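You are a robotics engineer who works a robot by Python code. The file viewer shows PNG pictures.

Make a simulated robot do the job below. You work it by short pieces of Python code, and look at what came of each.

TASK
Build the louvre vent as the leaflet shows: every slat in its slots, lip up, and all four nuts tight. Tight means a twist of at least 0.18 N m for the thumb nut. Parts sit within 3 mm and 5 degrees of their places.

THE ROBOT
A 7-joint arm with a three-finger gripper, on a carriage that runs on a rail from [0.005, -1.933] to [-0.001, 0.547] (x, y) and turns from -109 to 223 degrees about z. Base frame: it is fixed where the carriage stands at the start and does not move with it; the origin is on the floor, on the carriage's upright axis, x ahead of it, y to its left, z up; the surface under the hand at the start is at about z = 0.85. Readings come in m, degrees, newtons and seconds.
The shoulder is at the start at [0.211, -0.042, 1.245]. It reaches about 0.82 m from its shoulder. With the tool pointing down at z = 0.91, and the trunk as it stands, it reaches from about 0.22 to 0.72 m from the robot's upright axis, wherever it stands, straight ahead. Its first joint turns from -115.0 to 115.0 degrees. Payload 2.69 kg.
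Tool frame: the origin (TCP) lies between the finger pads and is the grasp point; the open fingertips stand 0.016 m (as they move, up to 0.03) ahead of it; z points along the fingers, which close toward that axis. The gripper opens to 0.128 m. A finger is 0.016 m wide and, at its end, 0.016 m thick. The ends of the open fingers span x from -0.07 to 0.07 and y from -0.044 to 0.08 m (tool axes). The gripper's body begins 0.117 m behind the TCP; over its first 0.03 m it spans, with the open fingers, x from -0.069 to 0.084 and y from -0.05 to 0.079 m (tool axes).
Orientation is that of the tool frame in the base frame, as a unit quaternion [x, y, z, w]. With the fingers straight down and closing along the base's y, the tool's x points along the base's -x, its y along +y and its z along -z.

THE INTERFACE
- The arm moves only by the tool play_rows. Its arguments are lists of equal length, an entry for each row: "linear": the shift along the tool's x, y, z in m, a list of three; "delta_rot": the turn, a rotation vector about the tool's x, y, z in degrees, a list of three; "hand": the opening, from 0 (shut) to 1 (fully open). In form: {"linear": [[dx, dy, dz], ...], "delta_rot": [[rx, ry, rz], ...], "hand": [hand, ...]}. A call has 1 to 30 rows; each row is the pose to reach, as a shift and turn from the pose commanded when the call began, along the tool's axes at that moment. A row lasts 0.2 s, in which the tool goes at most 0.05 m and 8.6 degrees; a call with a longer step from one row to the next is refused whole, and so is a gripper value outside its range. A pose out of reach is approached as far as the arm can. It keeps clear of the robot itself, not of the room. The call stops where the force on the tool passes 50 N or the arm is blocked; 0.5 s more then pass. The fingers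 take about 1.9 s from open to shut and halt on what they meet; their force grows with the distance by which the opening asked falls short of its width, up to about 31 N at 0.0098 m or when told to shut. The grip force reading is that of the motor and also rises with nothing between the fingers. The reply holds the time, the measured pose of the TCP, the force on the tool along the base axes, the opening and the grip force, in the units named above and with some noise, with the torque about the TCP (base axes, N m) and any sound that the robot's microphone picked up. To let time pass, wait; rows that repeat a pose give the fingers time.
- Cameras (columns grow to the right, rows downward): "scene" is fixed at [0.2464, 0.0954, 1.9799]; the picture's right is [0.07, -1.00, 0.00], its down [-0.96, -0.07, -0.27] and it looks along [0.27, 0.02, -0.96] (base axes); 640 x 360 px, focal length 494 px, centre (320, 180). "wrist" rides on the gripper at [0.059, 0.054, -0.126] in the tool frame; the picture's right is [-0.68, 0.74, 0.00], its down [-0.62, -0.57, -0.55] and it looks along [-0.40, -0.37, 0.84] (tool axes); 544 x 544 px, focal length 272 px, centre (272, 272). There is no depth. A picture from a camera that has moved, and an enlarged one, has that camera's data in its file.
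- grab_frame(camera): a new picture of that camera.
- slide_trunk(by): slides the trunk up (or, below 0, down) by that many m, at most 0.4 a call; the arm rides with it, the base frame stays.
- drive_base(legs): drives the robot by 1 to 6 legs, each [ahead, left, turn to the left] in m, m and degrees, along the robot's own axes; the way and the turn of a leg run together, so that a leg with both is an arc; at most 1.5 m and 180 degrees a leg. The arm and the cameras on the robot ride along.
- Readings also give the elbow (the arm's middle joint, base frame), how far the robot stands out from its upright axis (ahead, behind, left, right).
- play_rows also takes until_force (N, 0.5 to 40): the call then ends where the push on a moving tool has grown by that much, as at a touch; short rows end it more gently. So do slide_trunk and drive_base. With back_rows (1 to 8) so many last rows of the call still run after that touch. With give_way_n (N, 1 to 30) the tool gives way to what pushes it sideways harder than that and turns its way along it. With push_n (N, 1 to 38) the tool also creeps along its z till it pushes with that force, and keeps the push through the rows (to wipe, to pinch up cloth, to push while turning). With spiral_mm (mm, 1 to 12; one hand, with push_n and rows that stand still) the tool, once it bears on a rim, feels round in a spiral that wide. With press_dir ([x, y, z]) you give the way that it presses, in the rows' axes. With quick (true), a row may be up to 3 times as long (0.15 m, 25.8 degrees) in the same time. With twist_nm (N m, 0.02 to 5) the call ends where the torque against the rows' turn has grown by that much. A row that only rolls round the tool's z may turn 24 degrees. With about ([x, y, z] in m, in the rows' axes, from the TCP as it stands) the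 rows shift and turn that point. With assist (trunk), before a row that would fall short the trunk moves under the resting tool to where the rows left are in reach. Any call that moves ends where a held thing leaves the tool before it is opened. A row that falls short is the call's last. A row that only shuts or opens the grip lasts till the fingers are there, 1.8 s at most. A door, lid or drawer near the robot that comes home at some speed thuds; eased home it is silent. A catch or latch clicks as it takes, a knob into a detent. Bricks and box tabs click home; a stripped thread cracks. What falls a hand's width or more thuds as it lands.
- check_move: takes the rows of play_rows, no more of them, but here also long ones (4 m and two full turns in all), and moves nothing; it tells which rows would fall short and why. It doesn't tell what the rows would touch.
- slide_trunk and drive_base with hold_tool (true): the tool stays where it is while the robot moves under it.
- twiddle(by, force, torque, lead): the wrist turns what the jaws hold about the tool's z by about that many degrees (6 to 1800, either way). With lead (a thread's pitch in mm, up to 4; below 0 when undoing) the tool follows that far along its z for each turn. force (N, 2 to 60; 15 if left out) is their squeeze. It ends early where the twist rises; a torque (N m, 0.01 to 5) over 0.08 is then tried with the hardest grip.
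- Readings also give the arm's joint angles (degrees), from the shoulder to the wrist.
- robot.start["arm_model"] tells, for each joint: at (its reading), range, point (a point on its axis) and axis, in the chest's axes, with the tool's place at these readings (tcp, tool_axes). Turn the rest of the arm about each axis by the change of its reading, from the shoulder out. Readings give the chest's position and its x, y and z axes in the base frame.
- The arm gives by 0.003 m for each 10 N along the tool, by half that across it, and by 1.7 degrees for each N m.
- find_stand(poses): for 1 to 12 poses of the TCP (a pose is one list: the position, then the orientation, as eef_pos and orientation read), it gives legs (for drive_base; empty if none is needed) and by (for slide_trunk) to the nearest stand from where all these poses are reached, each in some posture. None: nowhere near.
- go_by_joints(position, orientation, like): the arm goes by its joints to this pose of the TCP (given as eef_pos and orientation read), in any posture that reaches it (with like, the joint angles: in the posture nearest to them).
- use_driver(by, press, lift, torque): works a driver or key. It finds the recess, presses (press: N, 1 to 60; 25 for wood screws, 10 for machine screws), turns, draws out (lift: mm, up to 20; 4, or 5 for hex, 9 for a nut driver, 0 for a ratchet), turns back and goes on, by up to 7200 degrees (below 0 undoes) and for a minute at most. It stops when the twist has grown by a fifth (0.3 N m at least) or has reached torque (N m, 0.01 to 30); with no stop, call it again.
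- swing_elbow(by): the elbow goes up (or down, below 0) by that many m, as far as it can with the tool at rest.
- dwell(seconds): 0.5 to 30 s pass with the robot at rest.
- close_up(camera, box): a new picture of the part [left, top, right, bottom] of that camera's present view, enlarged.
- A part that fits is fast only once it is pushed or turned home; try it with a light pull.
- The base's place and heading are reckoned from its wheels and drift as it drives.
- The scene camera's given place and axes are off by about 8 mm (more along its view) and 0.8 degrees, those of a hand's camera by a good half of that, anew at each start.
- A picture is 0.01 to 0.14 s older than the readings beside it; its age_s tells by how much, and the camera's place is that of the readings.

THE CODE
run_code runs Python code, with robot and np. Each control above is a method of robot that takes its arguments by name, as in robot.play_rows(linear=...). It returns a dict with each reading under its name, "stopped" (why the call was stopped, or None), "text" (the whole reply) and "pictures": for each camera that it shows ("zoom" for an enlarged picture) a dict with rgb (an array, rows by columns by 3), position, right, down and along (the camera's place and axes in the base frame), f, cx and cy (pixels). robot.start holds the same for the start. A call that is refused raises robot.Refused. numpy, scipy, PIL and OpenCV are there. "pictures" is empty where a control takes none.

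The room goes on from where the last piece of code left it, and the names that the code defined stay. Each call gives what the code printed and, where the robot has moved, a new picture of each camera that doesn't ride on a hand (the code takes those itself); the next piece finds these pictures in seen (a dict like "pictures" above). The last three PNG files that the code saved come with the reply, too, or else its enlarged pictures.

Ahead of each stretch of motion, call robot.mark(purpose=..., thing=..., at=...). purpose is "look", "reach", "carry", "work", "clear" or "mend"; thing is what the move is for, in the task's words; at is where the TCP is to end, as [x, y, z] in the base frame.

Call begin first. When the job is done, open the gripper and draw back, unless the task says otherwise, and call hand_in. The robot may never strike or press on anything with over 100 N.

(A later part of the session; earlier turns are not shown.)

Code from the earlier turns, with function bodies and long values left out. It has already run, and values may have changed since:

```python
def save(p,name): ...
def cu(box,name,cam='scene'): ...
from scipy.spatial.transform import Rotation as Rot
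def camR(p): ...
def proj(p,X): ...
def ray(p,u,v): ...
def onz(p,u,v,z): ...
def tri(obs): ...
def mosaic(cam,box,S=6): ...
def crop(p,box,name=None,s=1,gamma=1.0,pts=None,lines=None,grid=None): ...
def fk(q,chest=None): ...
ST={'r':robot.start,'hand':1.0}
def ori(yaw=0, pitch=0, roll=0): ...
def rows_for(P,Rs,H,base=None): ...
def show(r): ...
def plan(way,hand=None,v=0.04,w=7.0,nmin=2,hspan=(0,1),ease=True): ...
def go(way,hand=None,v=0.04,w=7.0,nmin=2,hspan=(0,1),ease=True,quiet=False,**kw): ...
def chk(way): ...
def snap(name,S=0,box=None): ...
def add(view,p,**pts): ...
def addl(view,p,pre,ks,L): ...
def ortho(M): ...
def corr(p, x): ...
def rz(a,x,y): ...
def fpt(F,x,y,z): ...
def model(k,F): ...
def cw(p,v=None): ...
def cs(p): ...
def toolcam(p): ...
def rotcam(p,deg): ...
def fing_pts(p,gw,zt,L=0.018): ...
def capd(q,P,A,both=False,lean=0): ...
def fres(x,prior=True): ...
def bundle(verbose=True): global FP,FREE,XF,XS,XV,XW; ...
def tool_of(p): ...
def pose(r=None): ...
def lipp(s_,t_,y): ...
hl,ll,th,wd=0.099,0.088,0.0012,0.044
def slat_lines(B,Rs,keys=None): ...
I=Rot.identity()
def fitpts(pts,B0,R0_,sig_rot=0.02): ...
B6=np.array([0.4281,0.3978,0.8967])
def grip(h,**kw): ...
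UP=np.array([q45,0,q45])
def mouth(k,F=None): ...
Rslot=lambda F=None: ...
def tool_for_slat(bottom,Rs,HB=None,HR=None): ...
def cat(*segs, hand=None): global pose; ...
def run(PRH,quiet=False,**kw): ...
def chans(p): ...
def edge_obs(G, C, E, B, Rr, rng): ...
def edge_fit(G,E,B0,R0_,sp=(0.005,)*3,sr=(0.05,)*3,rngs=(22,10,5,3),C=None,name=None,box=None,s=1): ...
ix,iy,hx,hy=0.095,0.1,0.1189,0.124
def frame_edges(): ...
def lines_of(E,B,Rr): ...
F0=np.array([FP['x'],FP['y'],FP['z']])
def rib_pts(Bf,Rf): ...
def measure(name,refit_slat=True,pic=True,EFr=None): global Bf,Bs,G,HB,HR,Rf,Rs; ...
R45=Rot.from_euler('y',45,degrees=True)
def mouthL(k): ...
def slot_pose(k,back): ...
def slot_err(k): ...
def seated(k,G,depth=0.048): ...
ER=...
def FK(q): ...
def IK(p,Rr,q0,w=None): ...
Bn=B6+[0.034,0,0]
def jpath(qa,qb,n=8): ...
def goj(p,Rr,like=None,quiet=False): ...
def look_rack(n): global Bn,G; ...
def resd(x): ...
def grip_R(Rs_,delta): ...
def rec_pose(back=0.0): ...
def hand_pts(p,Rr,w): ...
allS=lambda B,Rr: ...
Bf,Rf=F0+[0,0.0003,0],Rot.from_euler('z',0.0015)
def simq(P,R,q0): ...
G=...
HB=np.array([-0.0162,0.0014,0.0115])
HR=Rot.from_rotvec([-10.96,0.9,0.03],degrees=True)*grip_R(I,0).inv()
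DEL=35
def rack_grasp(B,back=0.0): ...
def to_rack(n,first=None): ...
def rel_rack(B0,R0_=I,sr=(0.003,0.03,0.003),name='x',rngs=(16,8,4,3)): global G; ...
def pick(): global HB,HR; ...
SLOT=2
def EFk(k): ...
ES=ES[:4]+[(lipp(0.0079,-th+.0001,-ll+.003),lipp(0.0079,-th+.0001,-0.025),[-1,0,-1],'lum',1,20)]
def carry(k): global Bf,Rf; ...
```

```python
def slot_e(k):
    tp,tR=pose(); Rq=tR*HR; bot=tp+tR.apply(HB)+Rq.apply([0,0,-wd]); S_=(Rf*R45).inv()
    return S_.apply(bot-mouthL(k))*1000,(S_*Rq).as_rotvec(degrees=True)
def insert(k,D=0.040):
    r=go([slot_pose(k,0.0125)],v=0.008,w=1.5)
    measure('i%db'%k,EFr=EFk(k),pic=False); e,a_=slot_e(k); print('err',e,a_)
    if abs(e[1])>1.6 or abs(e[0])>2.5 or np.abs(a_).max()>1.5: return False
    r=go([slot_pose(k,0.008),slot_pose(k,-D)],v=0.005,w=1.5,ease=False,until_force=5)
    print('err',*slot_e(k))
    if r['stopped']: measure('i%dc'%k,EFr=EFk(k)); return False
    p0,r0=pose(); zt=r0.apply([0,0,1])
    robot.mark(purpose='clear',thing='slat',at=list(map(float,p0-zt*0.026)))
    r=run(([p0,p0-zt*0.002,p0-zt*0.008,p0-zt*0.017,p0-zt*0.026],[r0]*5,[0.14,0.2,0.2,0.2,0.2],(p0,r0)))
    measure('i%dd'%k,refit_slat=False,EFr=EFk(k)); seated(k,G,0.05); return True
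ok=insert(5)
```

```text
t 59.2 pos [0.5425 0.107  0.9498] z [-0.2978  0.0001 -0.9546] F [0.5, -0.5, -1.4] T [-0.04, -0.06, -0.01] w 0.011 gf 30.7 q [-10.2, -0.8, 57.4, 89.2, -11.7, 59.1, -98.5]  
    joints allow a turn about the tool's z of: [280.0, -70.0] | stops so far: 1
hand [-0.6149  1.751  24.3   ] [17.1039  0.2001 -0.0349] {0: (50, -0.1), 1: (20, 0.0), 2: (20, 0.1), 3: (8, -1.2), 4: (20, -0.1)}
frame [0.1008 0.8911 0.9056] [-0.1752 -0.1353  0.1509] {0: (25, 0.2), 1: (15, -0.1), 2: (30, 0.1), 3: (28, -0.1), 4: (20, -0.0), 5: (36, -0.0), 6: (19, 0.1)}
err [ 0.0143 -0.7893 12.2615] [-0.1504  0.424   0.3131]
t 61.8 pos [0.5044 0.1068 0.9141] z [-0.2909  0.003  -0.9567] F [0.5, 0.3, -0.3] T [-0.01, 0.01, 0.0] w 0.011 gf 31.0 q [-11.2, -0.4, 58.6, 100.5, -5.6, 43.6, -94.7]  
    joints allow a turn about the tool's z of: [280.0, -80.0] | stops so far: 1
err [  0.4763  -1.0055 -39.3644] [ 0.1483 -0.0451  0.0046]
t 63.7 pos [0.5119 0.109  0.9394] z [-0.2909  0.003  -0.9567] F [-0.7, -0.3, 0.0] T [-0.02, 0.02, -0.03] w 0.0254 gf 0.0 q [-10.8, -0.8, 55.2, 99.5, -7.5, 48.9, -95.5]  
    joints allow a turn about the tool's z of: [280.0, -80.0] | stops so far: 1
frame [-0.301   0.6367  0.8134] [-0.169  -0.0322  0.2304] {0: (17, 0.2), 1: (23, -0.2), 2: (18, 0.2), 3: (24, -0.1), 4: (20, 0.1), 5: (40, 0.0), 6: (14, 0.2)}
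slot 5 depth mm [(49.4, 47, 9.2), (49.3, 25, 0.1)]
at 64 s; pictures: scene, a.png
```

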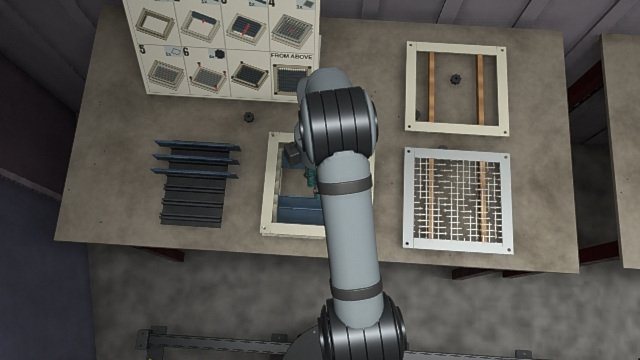

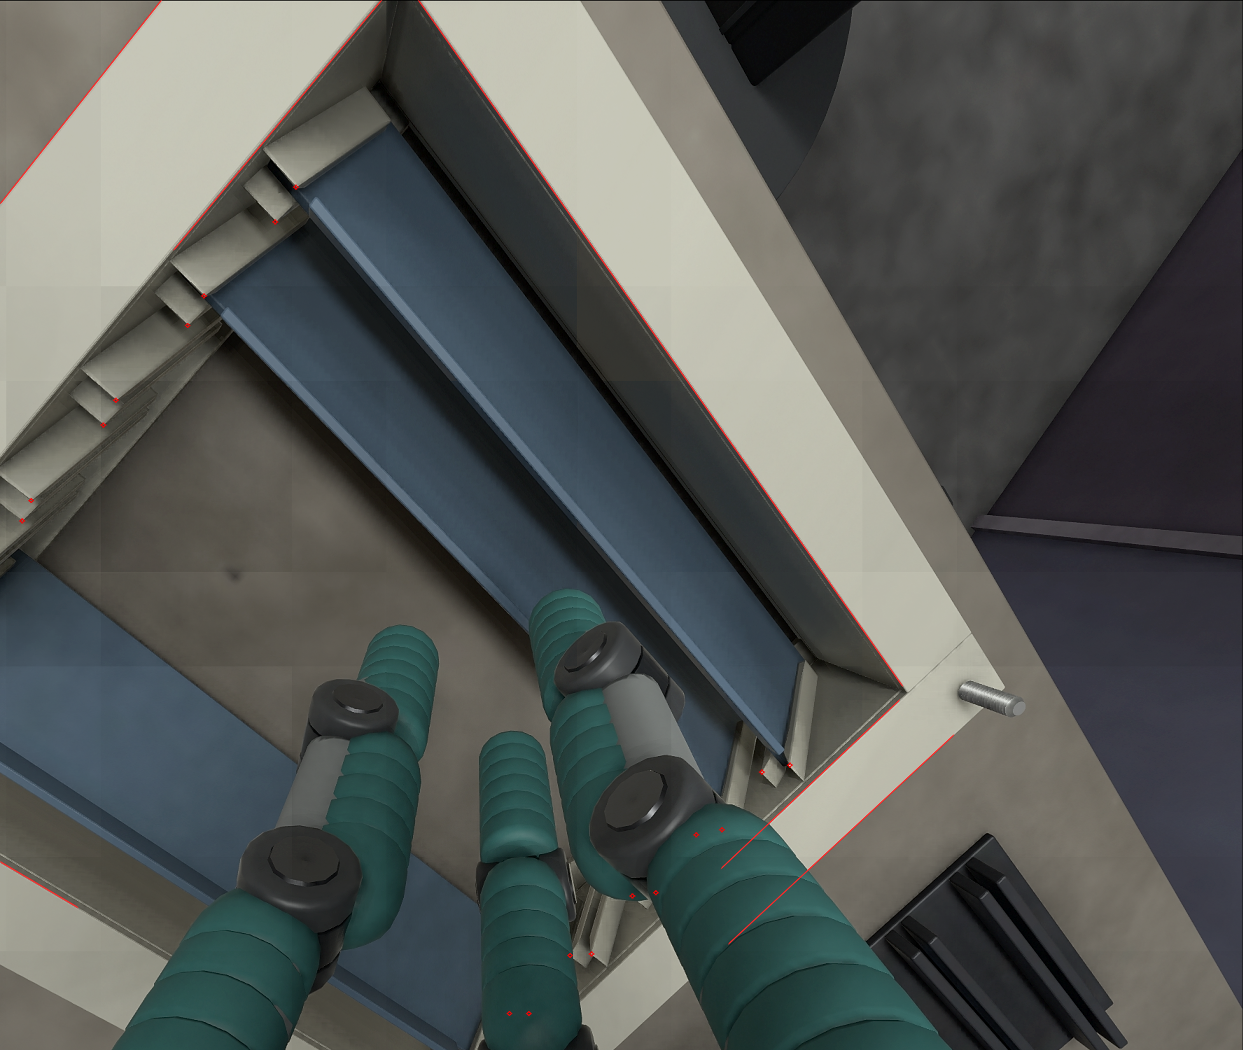

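```python
DEL=31; GZ=0.0246
def rack_grasp(B,back=0.0):
    Rg=ori(90,DEL); return np.array(B)-Rg.apply([0,0.002,GZ+back]),Rg
SLOT=4
if to_rack(4): print(pick())
```

```text
12 min q6 29.0 [ 4.  2.  4.  3. 17.  6. 20.] every row is in reach
t 66.4 pos [0.5093 0.3999 0.9354] z [ 0.5165 -0.0014 -0.8563] F [-0.3, -0.6, 0.0] T [-0.01, -0.03, 0.02] w 0.0254 gf 0.0 q [-37.2, -22.2, 57.3, 108.3, -103.0, 30.8, 53.4]  
    joints allow a turn about the tool's z of: [200.0, -230.0] | stops so far: 1
slat off [ 0.726   0.0272 -0.2798] [-0.165  -0.2098  0.0534] {0: (12, 0.0), 1: (10, 0.0), 2: (20, -0.0), 3: (7, 0.0), 4: (3, 0.1), 5: (25, 0.4), 6: (25, 0.5)} [0.1275 0.086  0.111  1.2264 1.3589 1.086 ] tool [0.5077 0.3972 0.9349]
t 67.7 pos [0.5211 0.3987 0.9206] z [ 0.5165 -0.0014 -0.8563] F [0.1, -0.7, -0.8] T [0.01, 0.02, 0.0] w 0.0254 gf 0.0 q [-36.4, -21.6, 60.7, 104.7, -103.8, 30.3, 53.1]  
    joints allow a turn about the tool's z of: [200.0, -230.0] | stops so far: 1
bend in tool [-0.0824  2.8968 25.1315] delta etc [-30.6994   0.2075  -0.0391] {0: (12, 0.0), 1: (10, 0.0), 2: (20, -0.0), 3: (4, -0.1), 4: (3, 0.0), 5: (25, 0.5), 6: (25, 0.5)}
t 68.6 pos [0.5211 0.3988 0.9204] z [ 0.5165 -0.0014 -0.8563] F [-0.1, 0.5, -0.5] T [0.04, 0.01, 0.02] w 0.0102 gf 30.8 q [-36.4, -21.7, 60.7, 104.7, -103.9, 30.3, 53.2]  
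    mean force: [-0.08, -0.19, 0.23] | joints allow a turn about the tool's z of: [200.0, -230.0] | stops so far: 1
t 69.7 pos [0.5221 0.3986 0.9463] z [ 0.5165 -0.0014 -0.8563] F [0.4, -0.5, 0.5] T [-0.02, 0.01, -0.05] w 0.0102 gf 31.3 q [-37.8, -19.6, 55.8, 107.2, -99.4, 29.8, 47.8]  
    joints allow a turn about the tool's z of: [210.0, -220.0] | stops so far: 1
bend in tool [-0.5043  2.1223 24.8904] delta etc [-31.278    0.423    0.2684] {0: (12, -0.0), 1: (10, -0.0), 2: (20, 0.0), 3: (15, 0.2), 4: (3, -0.1), 5: (22, -0.1), 6: (25, -0.1)}
True
at 70 s; pictures: scene, a.png
```

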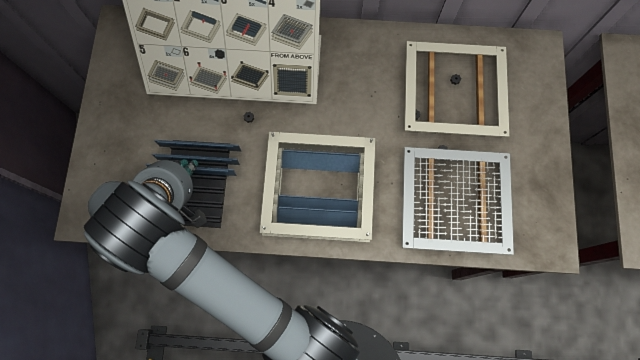

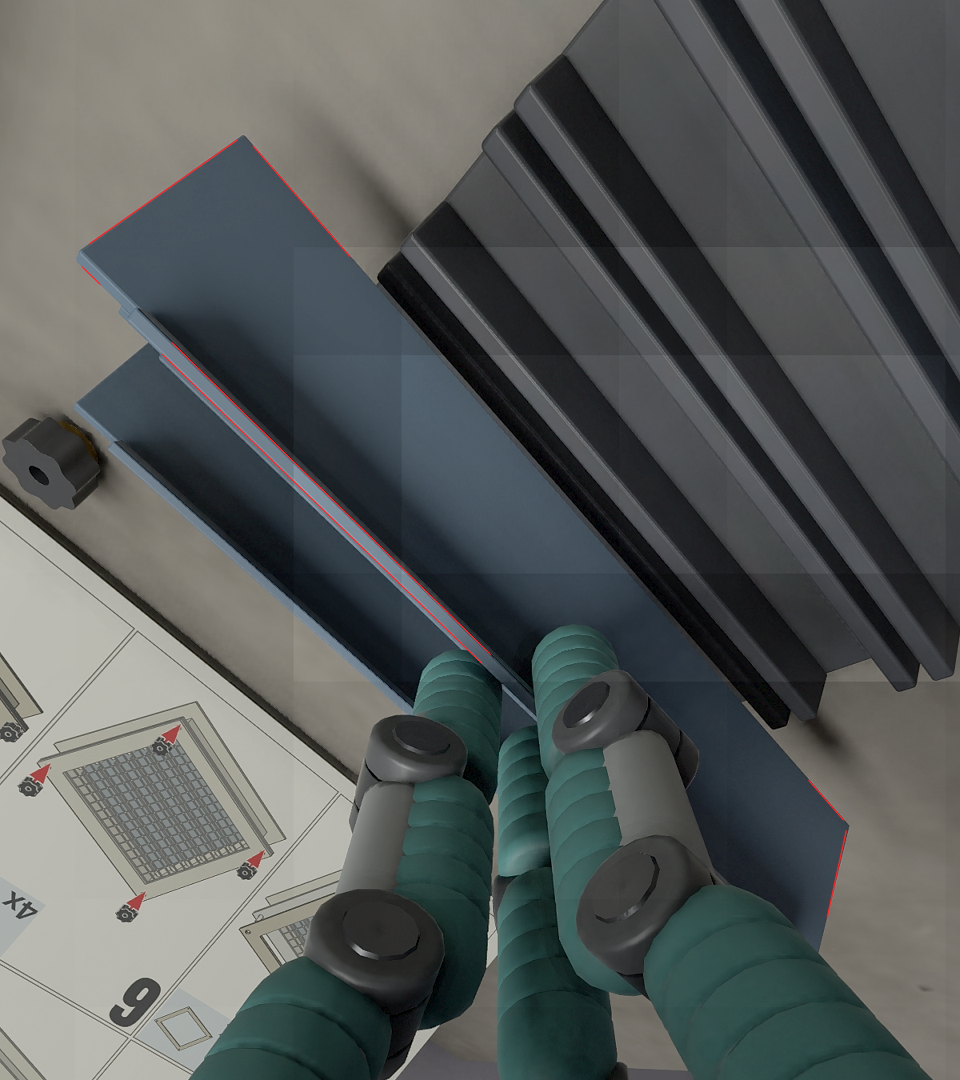

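```python
def carry(k):
    global Bf,Rf
    Bf,Rf=F0+[0.0,0.0004,0.0003],Rot.from_euler('z',0.003)
    pre=slot_pose(k,0.019); p0,r0=pose(); pit1=np.degrees(np.arcsin(pre[1].apply([0,0,1])[0]))
    robot.mark(purpose='carry',thing='slat',at=list(map(float,slot_pose(k,-0.04 if k>2 else -0.025)[0])))
    mid=(p0+pre[0])/2+[0.0,0.02,0]; mid[2]=1.010
    way=[(p0+[0.001,-0.010,0.046],ori(90,DEL-6,-3)),(mid,ori(90,pit1*0.3+7,-7)),(pre[0]+[0.0,0.02,0.036],ori(90,pit1*0.85,-2)),(pre[0]+[0,0.001,0],pre[1])]
    P,R,H=plan(way,v=0.032,w=4.4); Q=simq(P,R,ST['r']['joint angles']); ck=robot.check_move(**rows_for(P,R,H))['text']
    low=[min((a_+b_.apply(HB)+(b_*HR).apply([0,s_*hl,-wd]))[2] for s_ in (1,-1)) for a_,b_ in zip(P,R)]
    print(len(P),'min q6',Q[:,5].min().round(),np.abs(np.diff(Q,axis=0)).max(0).round(),ck,np.round(low,3))
    if not ck.startswith('every') or Q[:,5].min()<22: return False
    r=go(way,v=0.032,w=4.4)
    if r['stopped']: return False
    measure('i%d'%k,EFr=EFk(k)); e,a_=slot_e(k); print('err',e,a_)
    return abs(e[1])<4 and abs(e[0])<4 and abs(e[2]-19)<4 and np.abs(a_).max()<2
if carry(4): ok=insert(4)
```

```text
14 min q6 29.0 [ 3.  2.  4.  3. 19.  5. 22.] every row is in reach [0.892 0.915 0.923 0.927 0.93  0.933 0.934 0.936 0.937 0.937 0.935 0.931 0.913 0.902]
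t 73.0 pos [0.5699 0.1084 0.9539] z [-0.2344  0.0069 -0.9721] F [0.0, 0.3, -0.6] T [0.01, -0.02, 0.03] w 0.0102 gf 30.4 q [-10.8, 0.4, 57.4, 85.6, -12.1, 58.8, -98.1]  
    joints allow a turn about the tool's z of: [290.0, -70.0] | stops so far: 1
hand [-0.1179  1.9816 25.2276] [13.2456  0.3081  0.0101] {0: (50, -0.1), 1: (20, 0.1), 2: (20, 0.0), 3: (8, -0.9), 4: (20, -0.0)}
frame [ 0.4795 -0.189   1.0392] [-0.2172 -0.0121  0.1679] {0: (25, 0.2), 1: (8, -0.0), 2: (30, 0.1), 3: (22, -0.0), 4: (20, -0.1), 5: (30, -0.0), 6: (19, 0.1)}
err [ 0.3301  0.025  16.8911] [0.3212 0.3078 0.1134]
t 73.6 pos [0.5673 0.11   0.9534] z [-0.2332  0.0043 -0.9724] F [-0.2, -1.5, -0.7] T [0.0, -0.04, -0.03] w 0.0102 gf 30.9 q [-11.0, 0.4, 57.1, 86.9, -11.8, 57.4, -97.9]  
    joints allow a turn about the tool's z of: [280.0, -80.0] | stops so far: 1
hand [-0.0757  1.9562 25.3111] [13.1796  0.2652  0.0044] {0: (50, -0.1), 1: (20, 0.0), 2: (20, 0.1), 3: (8, -0.6), 4: (20, -0.0)}
frame [1.3281 1.3431 0.5128] [-0.1401 -0.0132  0.2491] {0: (25, 0.1), 1: (8, -0.1), 2: (30, 0.1), 3: (22, -0.0), 4: (20, -0.1), 5: (30, -0.0), 6: (19, 0.1)}
err [-0.6608  0.5965 12.8108] [-0.015   0.3152  0.4733]
t 76.2 pos [0.5296 0.1078 0.9149] z [-0.2248 -0.003  -0.9744] F [0.0, 0.0, -0.4] T [0.05, -0.06, 0.05] w 0.0102 gf 30.9 q [-12.2, 1.0, 58.1, 98.9, -6.5, 41.5, -93.2]  
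    joints allow a turn about the tool's z of: [280.0, -80.0] | stops so far: 1
err [ -0.1658  -2.0837 -40.9664] [ 0.0699 -0.3483 -0.2963]
t 77.8 pos [0.5372 0.1081 0.9418] z [-0.2248 -0.003  -0.9744] F [-0.6, 0.0, -0.2] T [-0.02, 0.0, -0.02] w 0.025 gf 0.0 q [-11.8, 0.5, 54.5, 98.2, -8.3, 46.6, -94.2]  
    joints allow a turn about the tool's z of: [280.0, -80.0] | stops so far: 1
frame [0.1971 0.571  0.9719] [-0.2423 -0.0044  0.252 ] {0: (19, 0.2), 1: (16, -0.1), 2: (21, 0.1), 3: (25, -0.1), 4: (20, 0.0), 5: (34, -0.0), 6: (18, 0.2)}
slot 4 depth mm [(48.3, 47, 1.8), (49.3, 25, 0.1)]
at 78 s; pictures: scene, a.png
```

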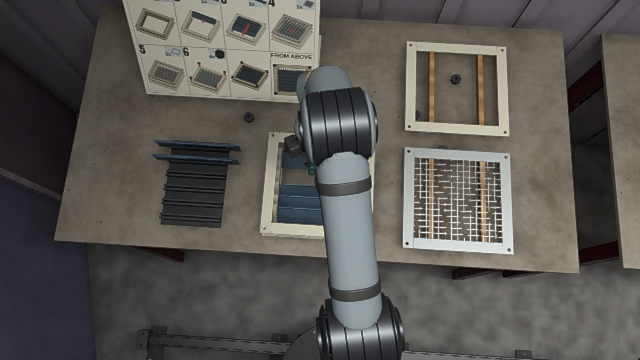

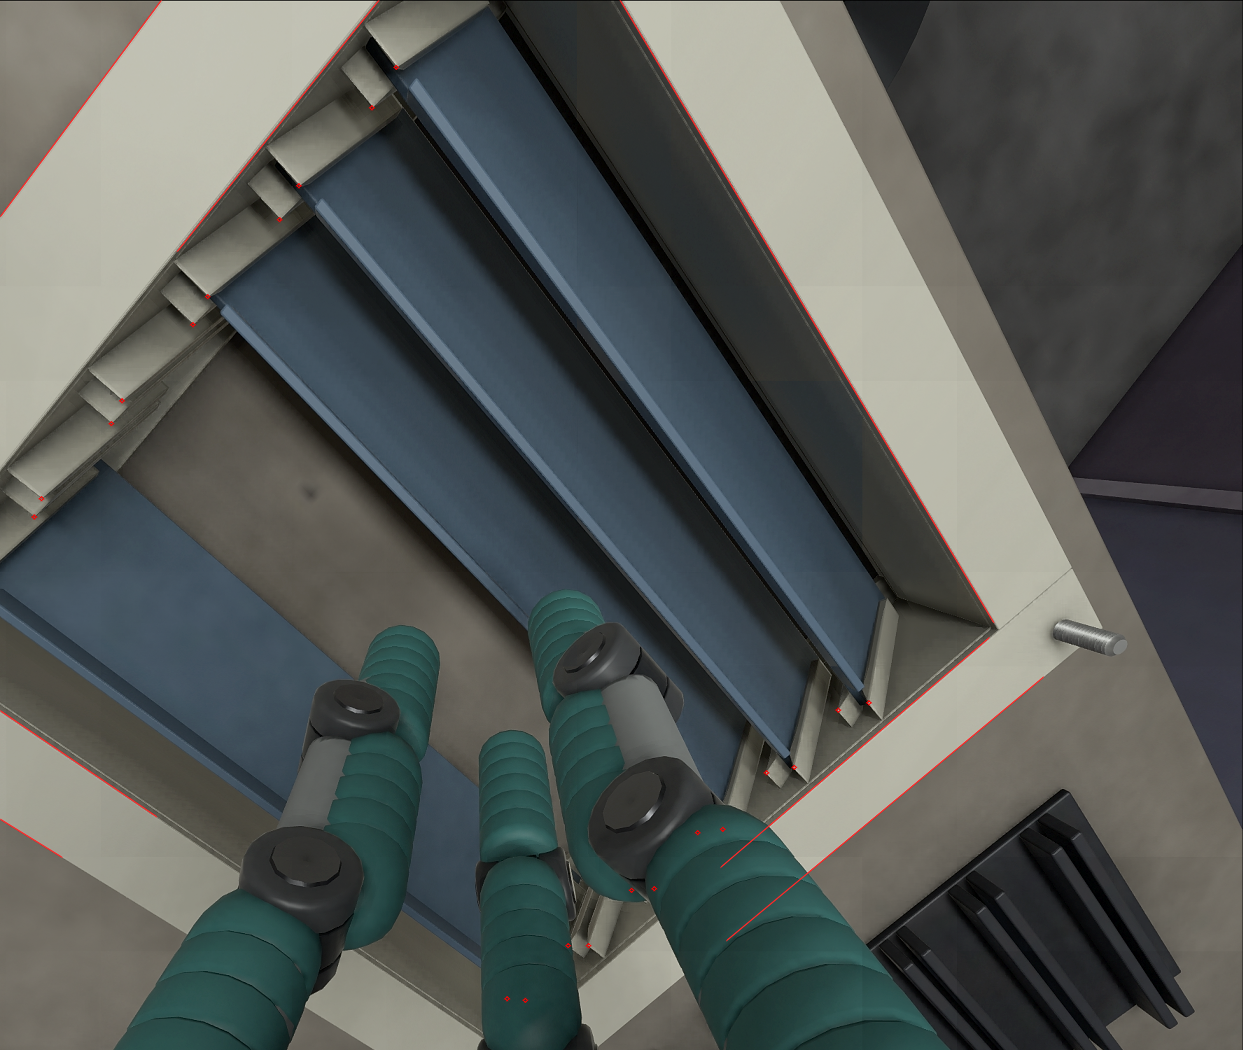

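```python
SLOT=3
okp=to_rack(5) and pick(); print(okp)
```

```text
12 min q6 29.0 [ 4.  2.  3.  4. 16.  6. 20.] every row is in reach
t 80.6 pos [0.5429 0.3977 0.9367] z [ 0.5124 -0.0035 -0.8588] F [-0.7, 0.4, 1.1] T [-0.01, -0.02, -0.03] w 0.025 gf 0.0 q [-46.0, -5.2, 58.1, 104.0, -102.7, 27.5, 46.3]  
    joints allow a turn about the tool's z of: [210.0, -220.0] | stops so far: 1
slat off [0.4399 0.3641 0.7186] [-0.1288 -0.2094 -0.0425] {0: (12, -0.0), 1: (10, 0.1), 2: (20, 0.0), 3: (8, -0.0), 4: (3, 0.1), 5: (25, 0.4), 6: (25, 0.7)} [0.1268 0.0863 0.1085 1.2523 1.4288 1.0764] tool [0.5409 0.3979 0.9374]
t 82.0 pos [0.5553 0.3979 0.9197] z [ 0.515  -0.0004 -0.8572] F [0.3, 1.0, -0.3] T [-0.01, 0.0, 0.04] w 0.025 gf 0.1 q [-44.8, -5.4, 62.0, 100.3, -104.6, 27.3, 47.2]  
    joints allow a turn about the tool's z of: [200.0, -220.0] | stops so far: 1
bend in tool [-1.3397  2.5666 24.2597] delta etc [-30.66     0.197    0.0702] {0: (12, 0.0), 1: (10, 0.0), 2: (20, -0.0), 3: (3, -0.1), 4: (3, 0.0), 5: (25, 0.4), 6: (25, 0.6)}
t 82.9 pos [0.5554 0.3984 0.9196] z [ 0.5139 -0.001  -0.8579] F [-1.2, -0.2, 0.8] T [0.03, 0.06, 0.0] w 0.0111 gf 30.6 q [-44.9, -5.3, 61.9, 100.3, -104.3, 27.1, 46.9]  
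    mean force: [-0.41, 0.08, 0.28] | joints allow a turn about the tool's z of: [200.0, -220.0] | stops so far: 1
t 84.1 pos [0.5555 0.3994 0.9449] z [ 0.5139 -0.001  -0.8579] F [-0.1, -0.2, -1.0] T [-0.01, 0.03, -0.01] w 0.0111 gf 31.4 q [-45.8, -4.1, 57.5, 102.4, -99.2, 26.9, 41.1]  
    joints allow a turn about the tool's z of: [210.0, -210.0] | stops so far: 1
bend in tool [-1.1309  1.9549 24.0338] delta etc [-28.3249   0.3517   0.2579] {0: (12, -0.0), 1: (10, -0.1), 2: (20, 0.1), 3: (15, 0.2), 4: (3, -0.5), 5: (23, -0.0), 6: (25, -0.1)}
True
at 84 s; pictures: scene, a.png
```

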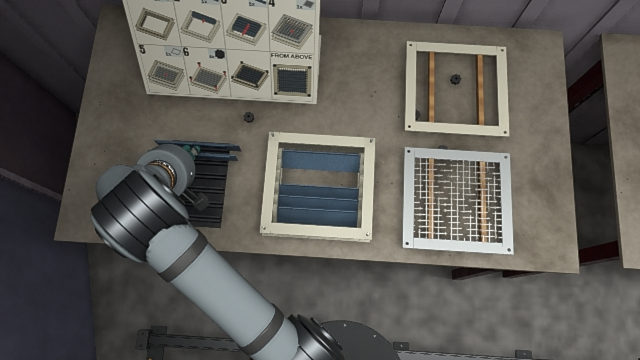

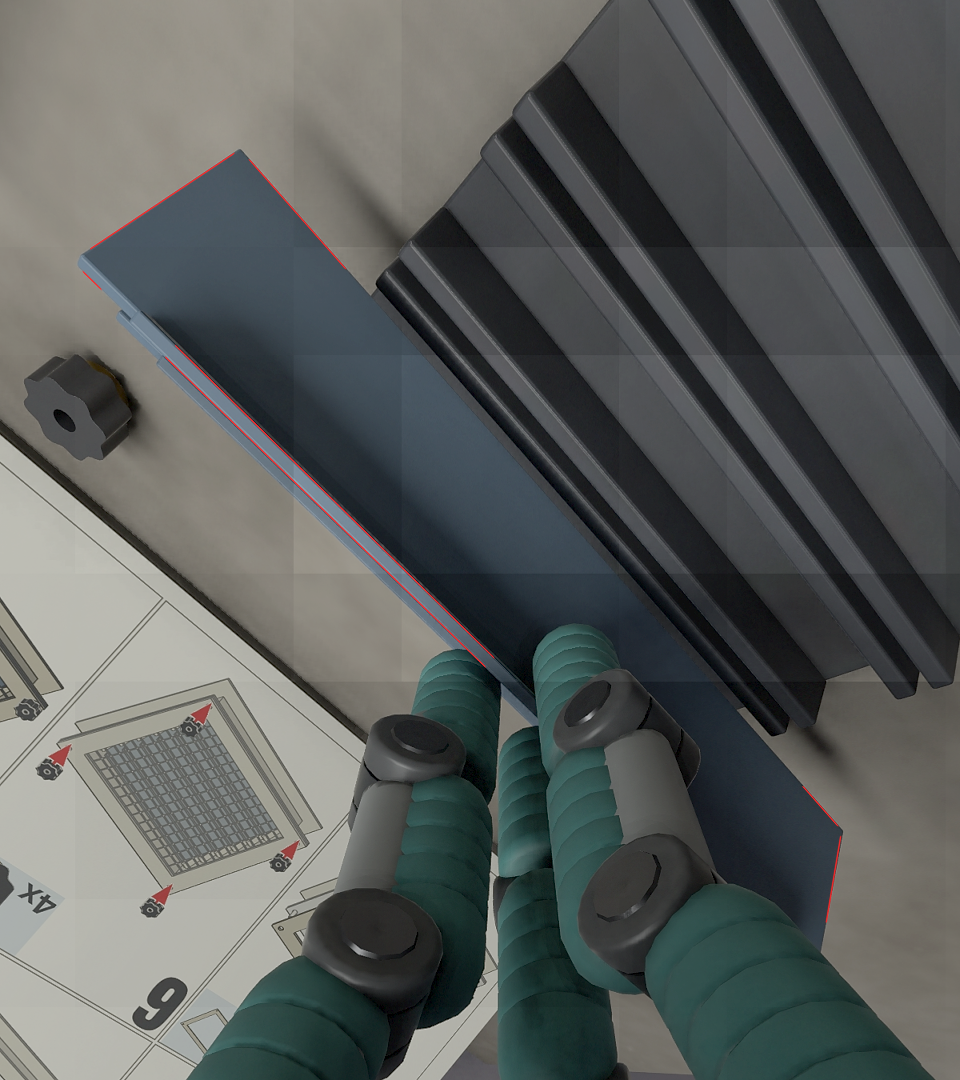

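```python
def insert(k,D=0.040,release=True):
    e,a_=slot_e(k)
    if abs(e[1])>1.5:
        r=go([slot_pose(k,0.0125)],v=0.008,w=1.5)
        measure('i%db'%k,EFr=EFk(k),pic=False); e,a_=slot_e(k); print('err',e,a_)
        if abs(e[1])>1.6 or abs(e[0])>2.5 or np.abs(a_).max()>1.5: return False
    r=go([slot_pose(k,min(0.012,e[2]/1000-0.004)),slot_pose(k,-D)],v=0.005,w=1.5,ease=False,until_force=5)
    if r['stopped'] or not release: measure('i%dc'%k,EFr=EFk(k)); print('err',*slot_e(k)); return False
    p0,r0=pose(); zt=r0.apply([0,0,1])
    robot.mark(purpose='clear',thing='slat',at=list(map(float,p0-zt*0.026)))
    r=run(([p0,p0-zt*0.002,p0-zt*0.008,p0-zt*0.017,p0-zt*0.026],[r0]*5,[0.14,0.2,0.2,0.2,0.2],(p0,r0)))
    measure('i%dd'%k,refit_slat=False,EFr=EFk(k)); seated(k,G,0.05); return True
if carry(3): ok=insert(3)
```

```text
14 min q6 27.0 [ 3.  2.  4.  5. 21.  7. 24.] every row is in reach [0.891 0.914 0.922 0.927 0.93  0.933 0.934 0.936 0.937 0.937 0.935 0.931 0.913 0.902]
t 87.4 pos [0.5969 0.1089 0.955 ] z [-0.2856  0.005  -0.9583] F [-0.1, 0.2, -0.5] T [-0.02, -0.03, 0.0] w 0.0106 gf 30.6 q [-11.4, 2.1, 65.1, 67.7, -17.7, 74.9, -103.7]  
    joints allow a turn about the tool's z of: [290.0, -70.0] | stops so far: 1
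hand [-0.6791  1.7782 24.4235] [16.3422  0.1931  0.0004] {0: (50, -0.1), 1: (20, 0.0), 2: (20, 0.0), 3: (8, -1.3), 4: (20, 0.1)}
frame [0.8837 0.5808 0.2286] [-0.1158 -0.0869  0.2073] {0: (25, 0.1), 1: (7, -0.0), 2: (30, 0.0), 3: (18, -0.0), 4: (20, -0.1), 5: (27, -0.0), 6: (20, 0.0)}
err [-0.473   0.28   18.0799] [0.2207 0.1386 0.2734]
t 90.2 pos [0.559  0.1077 0.9127] z [-0.2815  0.0008 -0.9595] F [0.7, 0.8, -0.9] T [-0.01, -0.04, -0.04] w 0.0106 gf 30.3 q [-13.1, 3.5, 64.3, 82.9, -11.4, 57.1, -98.7]  
    joints allow a turn about the tool's z of: [290.0, -70.0] | stops so far: 1
t 91.9 pos [0.5655 0.1082 0.9396] z [-0.28    0.0024 -0.96  ] F [0.3, 0.3, -0.6] T [0.0, -0.02, 0.04] w 0.0255 gf 0.0 q [-12.6, 2.9, 61.5, 81.7, -13.1, 62.0, -99.8]  
    joints allow a turn about the tool's z of: [290.0, -70.0] | stops so far: 1
frame [ 0.7979 -1.0091  0.2346] [-0.2471  0.0054  0.211 ] {0: (20, 0.3), 1: (12, -0.1), 2: (22, 0.1), 3: (22, -0.0), 4: (20, -0.0), 5: (30, -0.0), 6: (19, 0.1)}
slot 3 depth mm [(48.8, 47, 8.8), (49.5, 25, 0.0)]
at 92 s; pictures: scene, a.png
```

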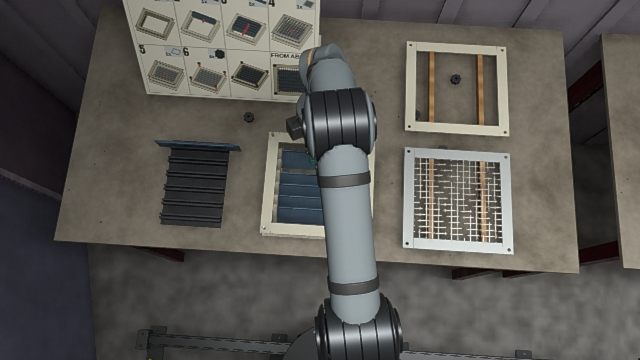

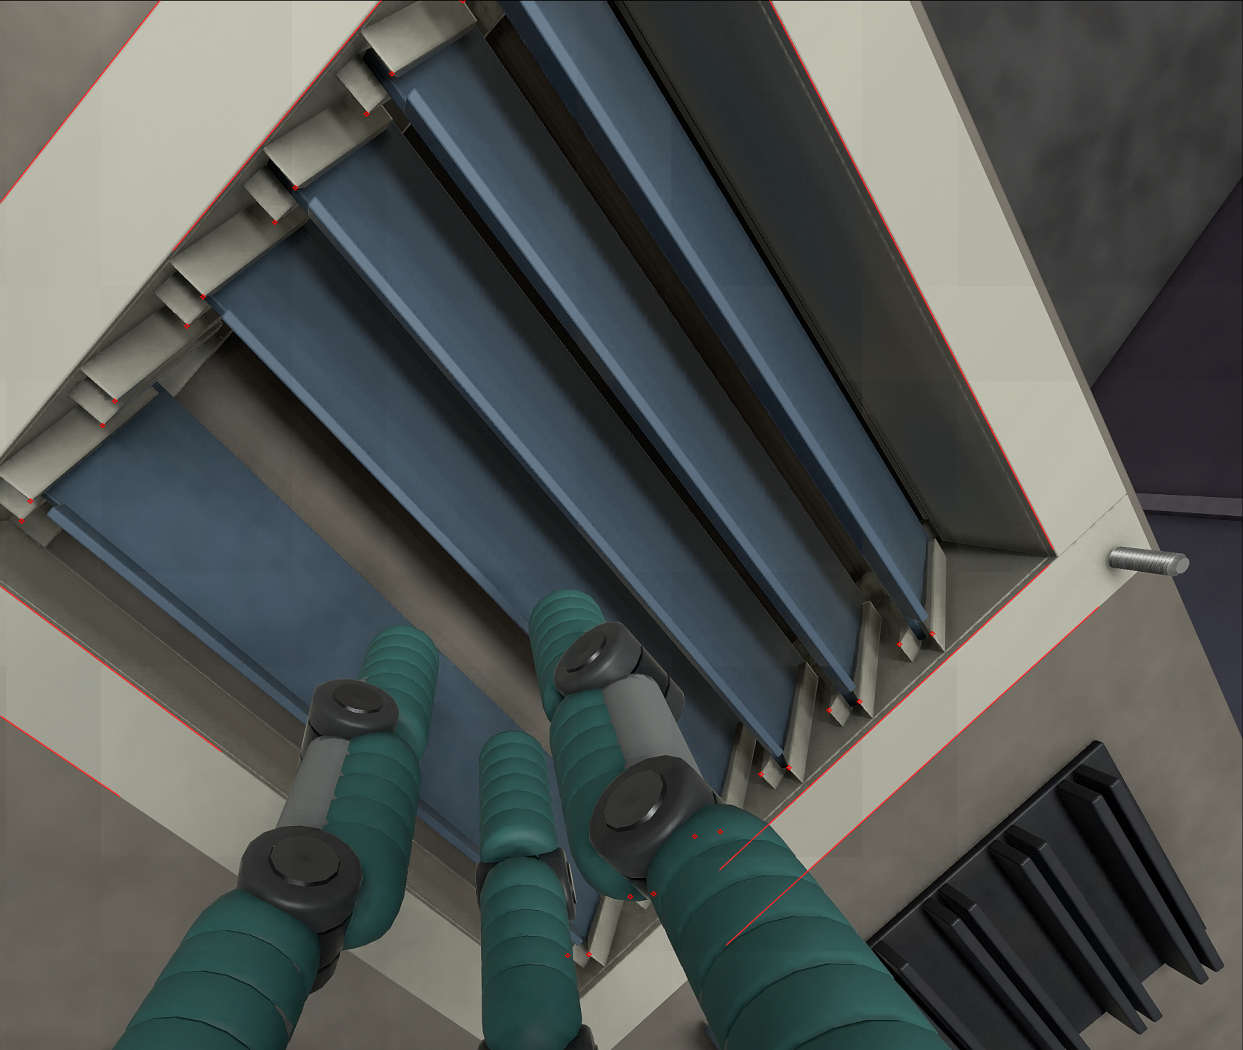

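```python
DEL=35; GZ=0.0256; SLOT=2
def pick():
    global HB,HR
    r=go([rack_grasp(Bn)],v=0.010,w=2)
    if r['stopped']: return False
    B_,R_,hb,hr=rel_rack(Bn)
    if hb[2]>GZ+0.0011 or hb[2]<GZ-0.0015 or abs(hb[1]-0.0022)>0.0018:
        r=go([rack_grasp(B_)],v=0.010,w=2,nmin=1,ease=False); B_,R_,hb,hr=rel_rack(B_)
    r=grip(0.0)
    if not 0.007<r['grip_width']<0.0135: return False
    p0,r0=pose()
    robot.mark(purpose='carry',thing='slat',at=list(map(float,tool_for_slat(mouthL(SLOT)-0.024*UP,Rf*R45,hb,hr)[0])))
    r=go([(p0+[0,0,0.026],r0)],v=0.010)
    if r['stopped']: return False
    tp,tR=pose(); B_,R_,HB,HR=rel_rack(tp+tR.apply(hb),tR*hr,sr=(0.03,0.1,0.03),rngs=(24,12,5,3))
    return True
okp=to_rack(6) and pick(); print(okp)
```

```text
13 min q6 30.0 [ 3.  2.  4.  4. 16.  7. 20.] every row is in reach
t 95.0 pos [0.5721 0.3996 0.9359] z [ 0.571   0.0026 -0.821 ] F [-0.3, -0.5, -0.1] T [0.01, -0.04, 0.03] w 0.0255 gf 0.1 q [-51.1, 3.6, 60.9, 100.5, -111.8, 29.8, 49.7]  
    joints allow a turn about the tool's z of: [200.0, -220.0] | stops so far: 1
slat off [0.4244 0.8859 0.2642] [-0.1257 -0.4608  0.0312] {0: (12, 0.0), 1: (10, -0.1), 2: (20, -0.0), 3: (9, 0.0), 4: (3, 1.0), 5: (18, -0.3), 6: (25, -0.2)} [0.1303 0.0864 0.1026 1.2507 1.327  1.1827] tool [0.5711 0.3993 0.9361]
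t 96.1 pos [0.5889 0.3986 0.92  ] z [ 0.5732 -0.0035 -0.8194] F [-0.1, -0.5, -0.1] T [0.0, -0.02, -0.01] w 0.0255 gf 0.0 q [-50.1, 3.9, 64.8, 95.5, -110.3, 29.2, 47.6]  
    joints allow a turn about the tool's z of: [210.0, -220.0] | stops so far: 1
bend in tool [-0.6272  3.563  25.0143] delta etc [-34.2941   0.1121  -0.2264] {0: (12, 0.0), 1: (10, -0.1), 2: (20, -0.0), 3: (6, 0.1), 4: (3, 1.2), 5: (18, -0.5), 6: (25, -0.2)}
t 97.1 pos [0.5884 0.3984 0.9201] z [ 0.5721 -0.004  -0.8202] F [-0.9, -0.7, 0.2] T [-0.01, 0.05, 0.02] w 0.0102 gf 31.1 q [-50.1, 3.9, 64.7, 95.6, -110.3, 29.1, 47.5]  
    mean force: [-0.54, -0.39, 0.19] | joints allow a turn about the tool's z of: [210.0, -220.0] | stops so far: 1
t 98.3 pos [0.5874 0.3991 0.9452] z [ 0.5721 -0.0013 -0.8202] F [-0.8, 0.1, -0.2] T [0.0, 0.0, 0.0] w 0.0102 gf 30.9 q [-50.4, 4.3, 60.3, 98.0, -105.8, 28.7, 42.8]  
    joints allow a turn about the tool's z of: [210.0, -210.0] | stops so far: 1
bend in tool [-1.1265  2.2963 25.5162] delta etc [-34.4179   0.2476   0.215 ] {0: (12, -0.0), 1: (10, -0.0), 2: (20, -0.0), 3: (15, 0.1), 4: (3, 1.7), 5: (20, -0.8), 6: (25, -0.3)}
True
at 98 s; pictures: scene, a.png
```

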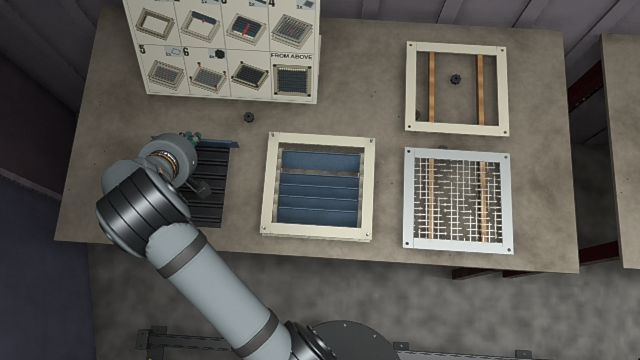

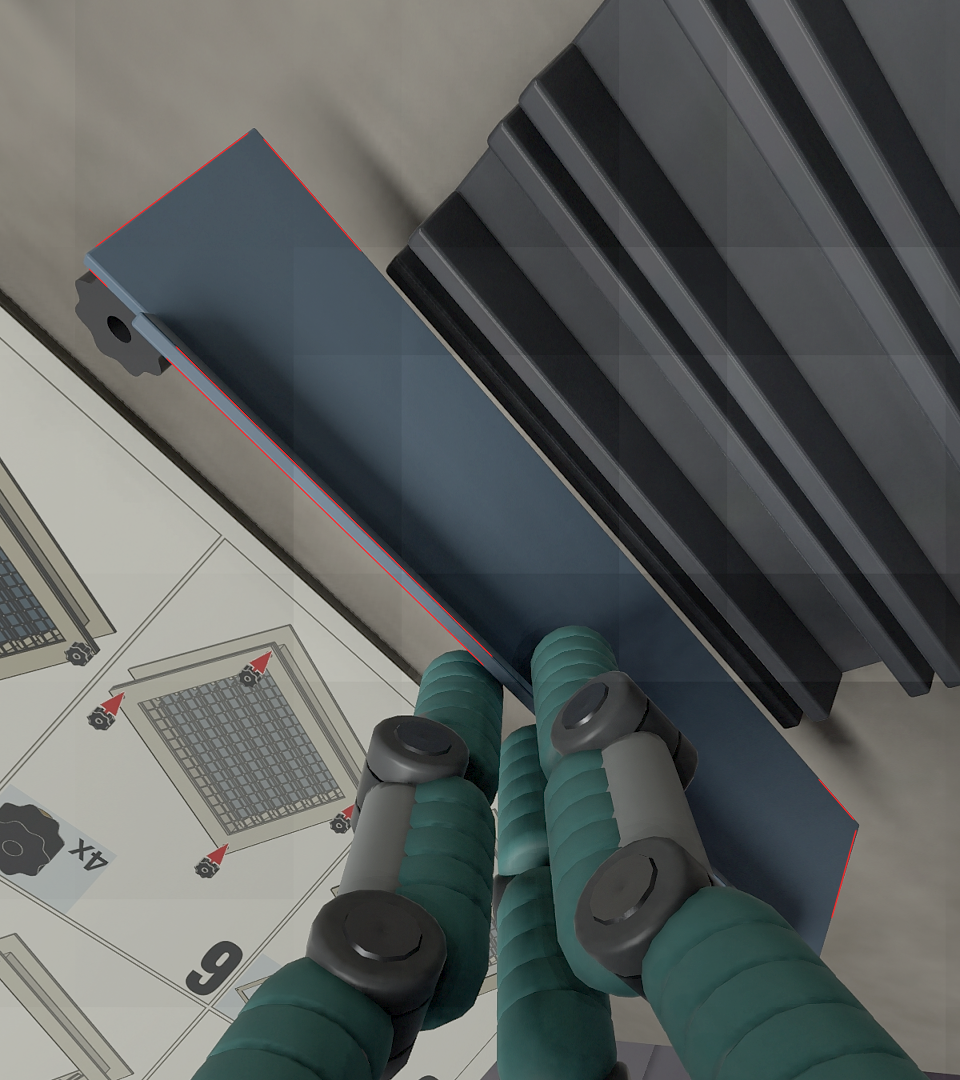

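```python
ES=ES[:4]+[(lipp(0.0079,-th+.0001,-ll+.003),lipp(0.0079,-th+.0001,-0.025),[-1,0,-1],'lum',1,20)]
if carry(2):
    e,a_=slot_e(2)
    if abs(e[1])>1.5:
        r=go([slot_pose(2,0.0125)],v=0.008,w=1.5); measure('i2b',EFr=EFk(2),pic=False); e,a_=slot_e(2); print('err',e,a_)
    r=go([slot_pose(2,min(0.012,e[2]/1000-0.004)),slot_pose(2,-0.0235)],v=0.005,w=1.5,ease=False,until_force=4)
    measure('i2c',EFr=EFk(2)); print('err',*slot_e(2))
```

```text
15 min q6 28.0 [ 3.  2.  4.  4. 20.  7. 23.] every row is in reach [0.891 0.914 0.922 0.926 0.929 0.931 0.933 0.934 0.936 0.937 0.937 0.935 0.931 0.912 0.902]
t 101.7 pos [0.6252 0.1086 0.9569] z [-0.1816  0.001  -0.9834] F [0.6, 0.3, 0.7] T [0.02, -0.01, 0.04] w 0.0102 gf 31.1 q [-12.4, 3.2, 63.5, 68.6, -16.7, 68.3, -101.0]  
    joints allow a turn about the tool's z of: [290.0, -70.0] | stops so far: 1
hand [-0.8068  2.1844 25.9617] [9.678  0.1567 0.1096] {0: (9, -0.4), 1: (20, 0.0), 2: (20, -0.0), 3: (8, 0.0), 4: (20, 0.0)}
frame [ 0.4857 -0.567  -0.3016] [-0.205  -0.1087  0.2276] {0: (24, 0.0), 1: (4, -0.0), 2: (27, 0.0), 3: (12, -0.0), 5: (14, -0.0), 6: (20, 0.1)}
err [ 0.2217  0.5296 19.8017] [0.1737 0.7477 0.0457]
t 103.8 pos [0.593 0.108 0.926] z [-0.1705  0.0013 -0.9854] F [0.2, 0.4, -0.3] T [-0.06, -0.05, -0.04] w 0.0102 gf 31.0 q [-14.0, 4.7, 61.8, 82.6, -11.7, 52.8, -96.5]  
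    joints allow a turn about the tool's z of: [280.0, -80.0] | stops so far: 1
hand [-0.6251  2.1579 25.8195] [10.0649  0.0037  0.1744] {0: (48, 0.0), 1: (9, -0.1), 2: (7, -0.0), 3: (8, 0.2), 4: (20, 0.0)}
frame [1.0149 0.4554 0.229 ] [-0.1228 -0.0482  0.1692] {0: (24, 0.3), 1: (7, 0.1), 2: (24, 0.1), 3: (15, 0.0), 4: (20, -0.1), 5: (14, -0.1), 6: (20, 0.1)}
err [ -0.1952   0.4977 -25.6464] [ 0.3623 -0.2158 -0.0162]
at 104 s; pictures: scene, a.png
```

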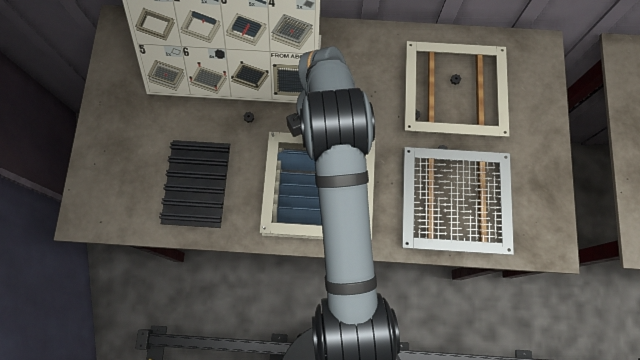

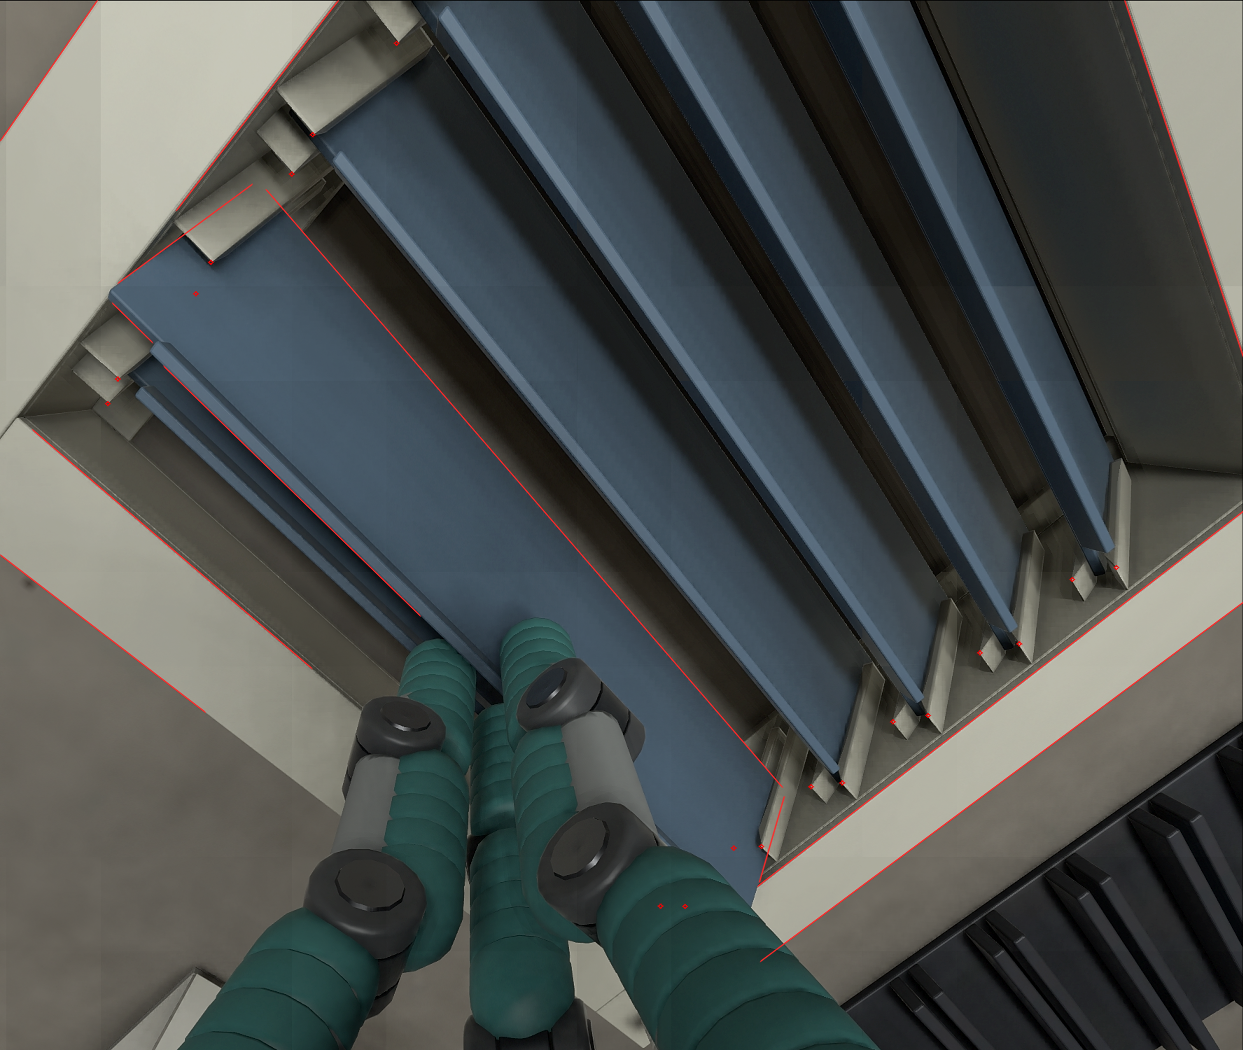

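```python
p0,r0=pose()
robot.mark(purpose='clear',thing='slat',at=list(map(float,p0+[0,0,0.024])))
r=run(([p0+[0,0,0.001],p0+[0,0,0.003],p0+[0,0,0.009],p0+[0,0,0.017],p0+[0,0,0.024]],[r0]*5,[0.13,0.2,0.2,0.2,0.2],(p0,r0)))
measure('i2d',refit_slat=False,EFr=EFk(2))
for k in (1,2,3): seated(k,G,0.05)
```

```text
t 105.3 pos [0.5936 0.109  0.9509] z [-0.1705 -0.0015 -0.9854] F [0.3, 0.5, -0.4] T [0.01, -0.01, 0.01] w 0.0253 gf 0.2 q [-13.8, 4.4, 58.0, 83.8, -12.7, 55.9, -97.2]  
    joints allow a turn about the tool's z of: [290.0, -80.0] | stops so far: 1
frame [0.0689 0.8719 0.7469] [-0.1924  0.0629  0.1837] {0: (22, 0.1), 1: (9, -0.2), 2: (24, 0.1), 3: (17, -0.0), 4: (20, -0.0), 5: (24, -0.0), 6: (20, 0.1)}
slot 1 depth mm [(49.8, 20, 0.1)]
slot 2 depth mm [(47.1, 25, 0.6), (49.5, 25, 0.1)]
slot 3 depth mm [(51.2, 28, 0.3), (49.5, 25, 0.4)]
at 105 s; pictures: scene, a.png
```

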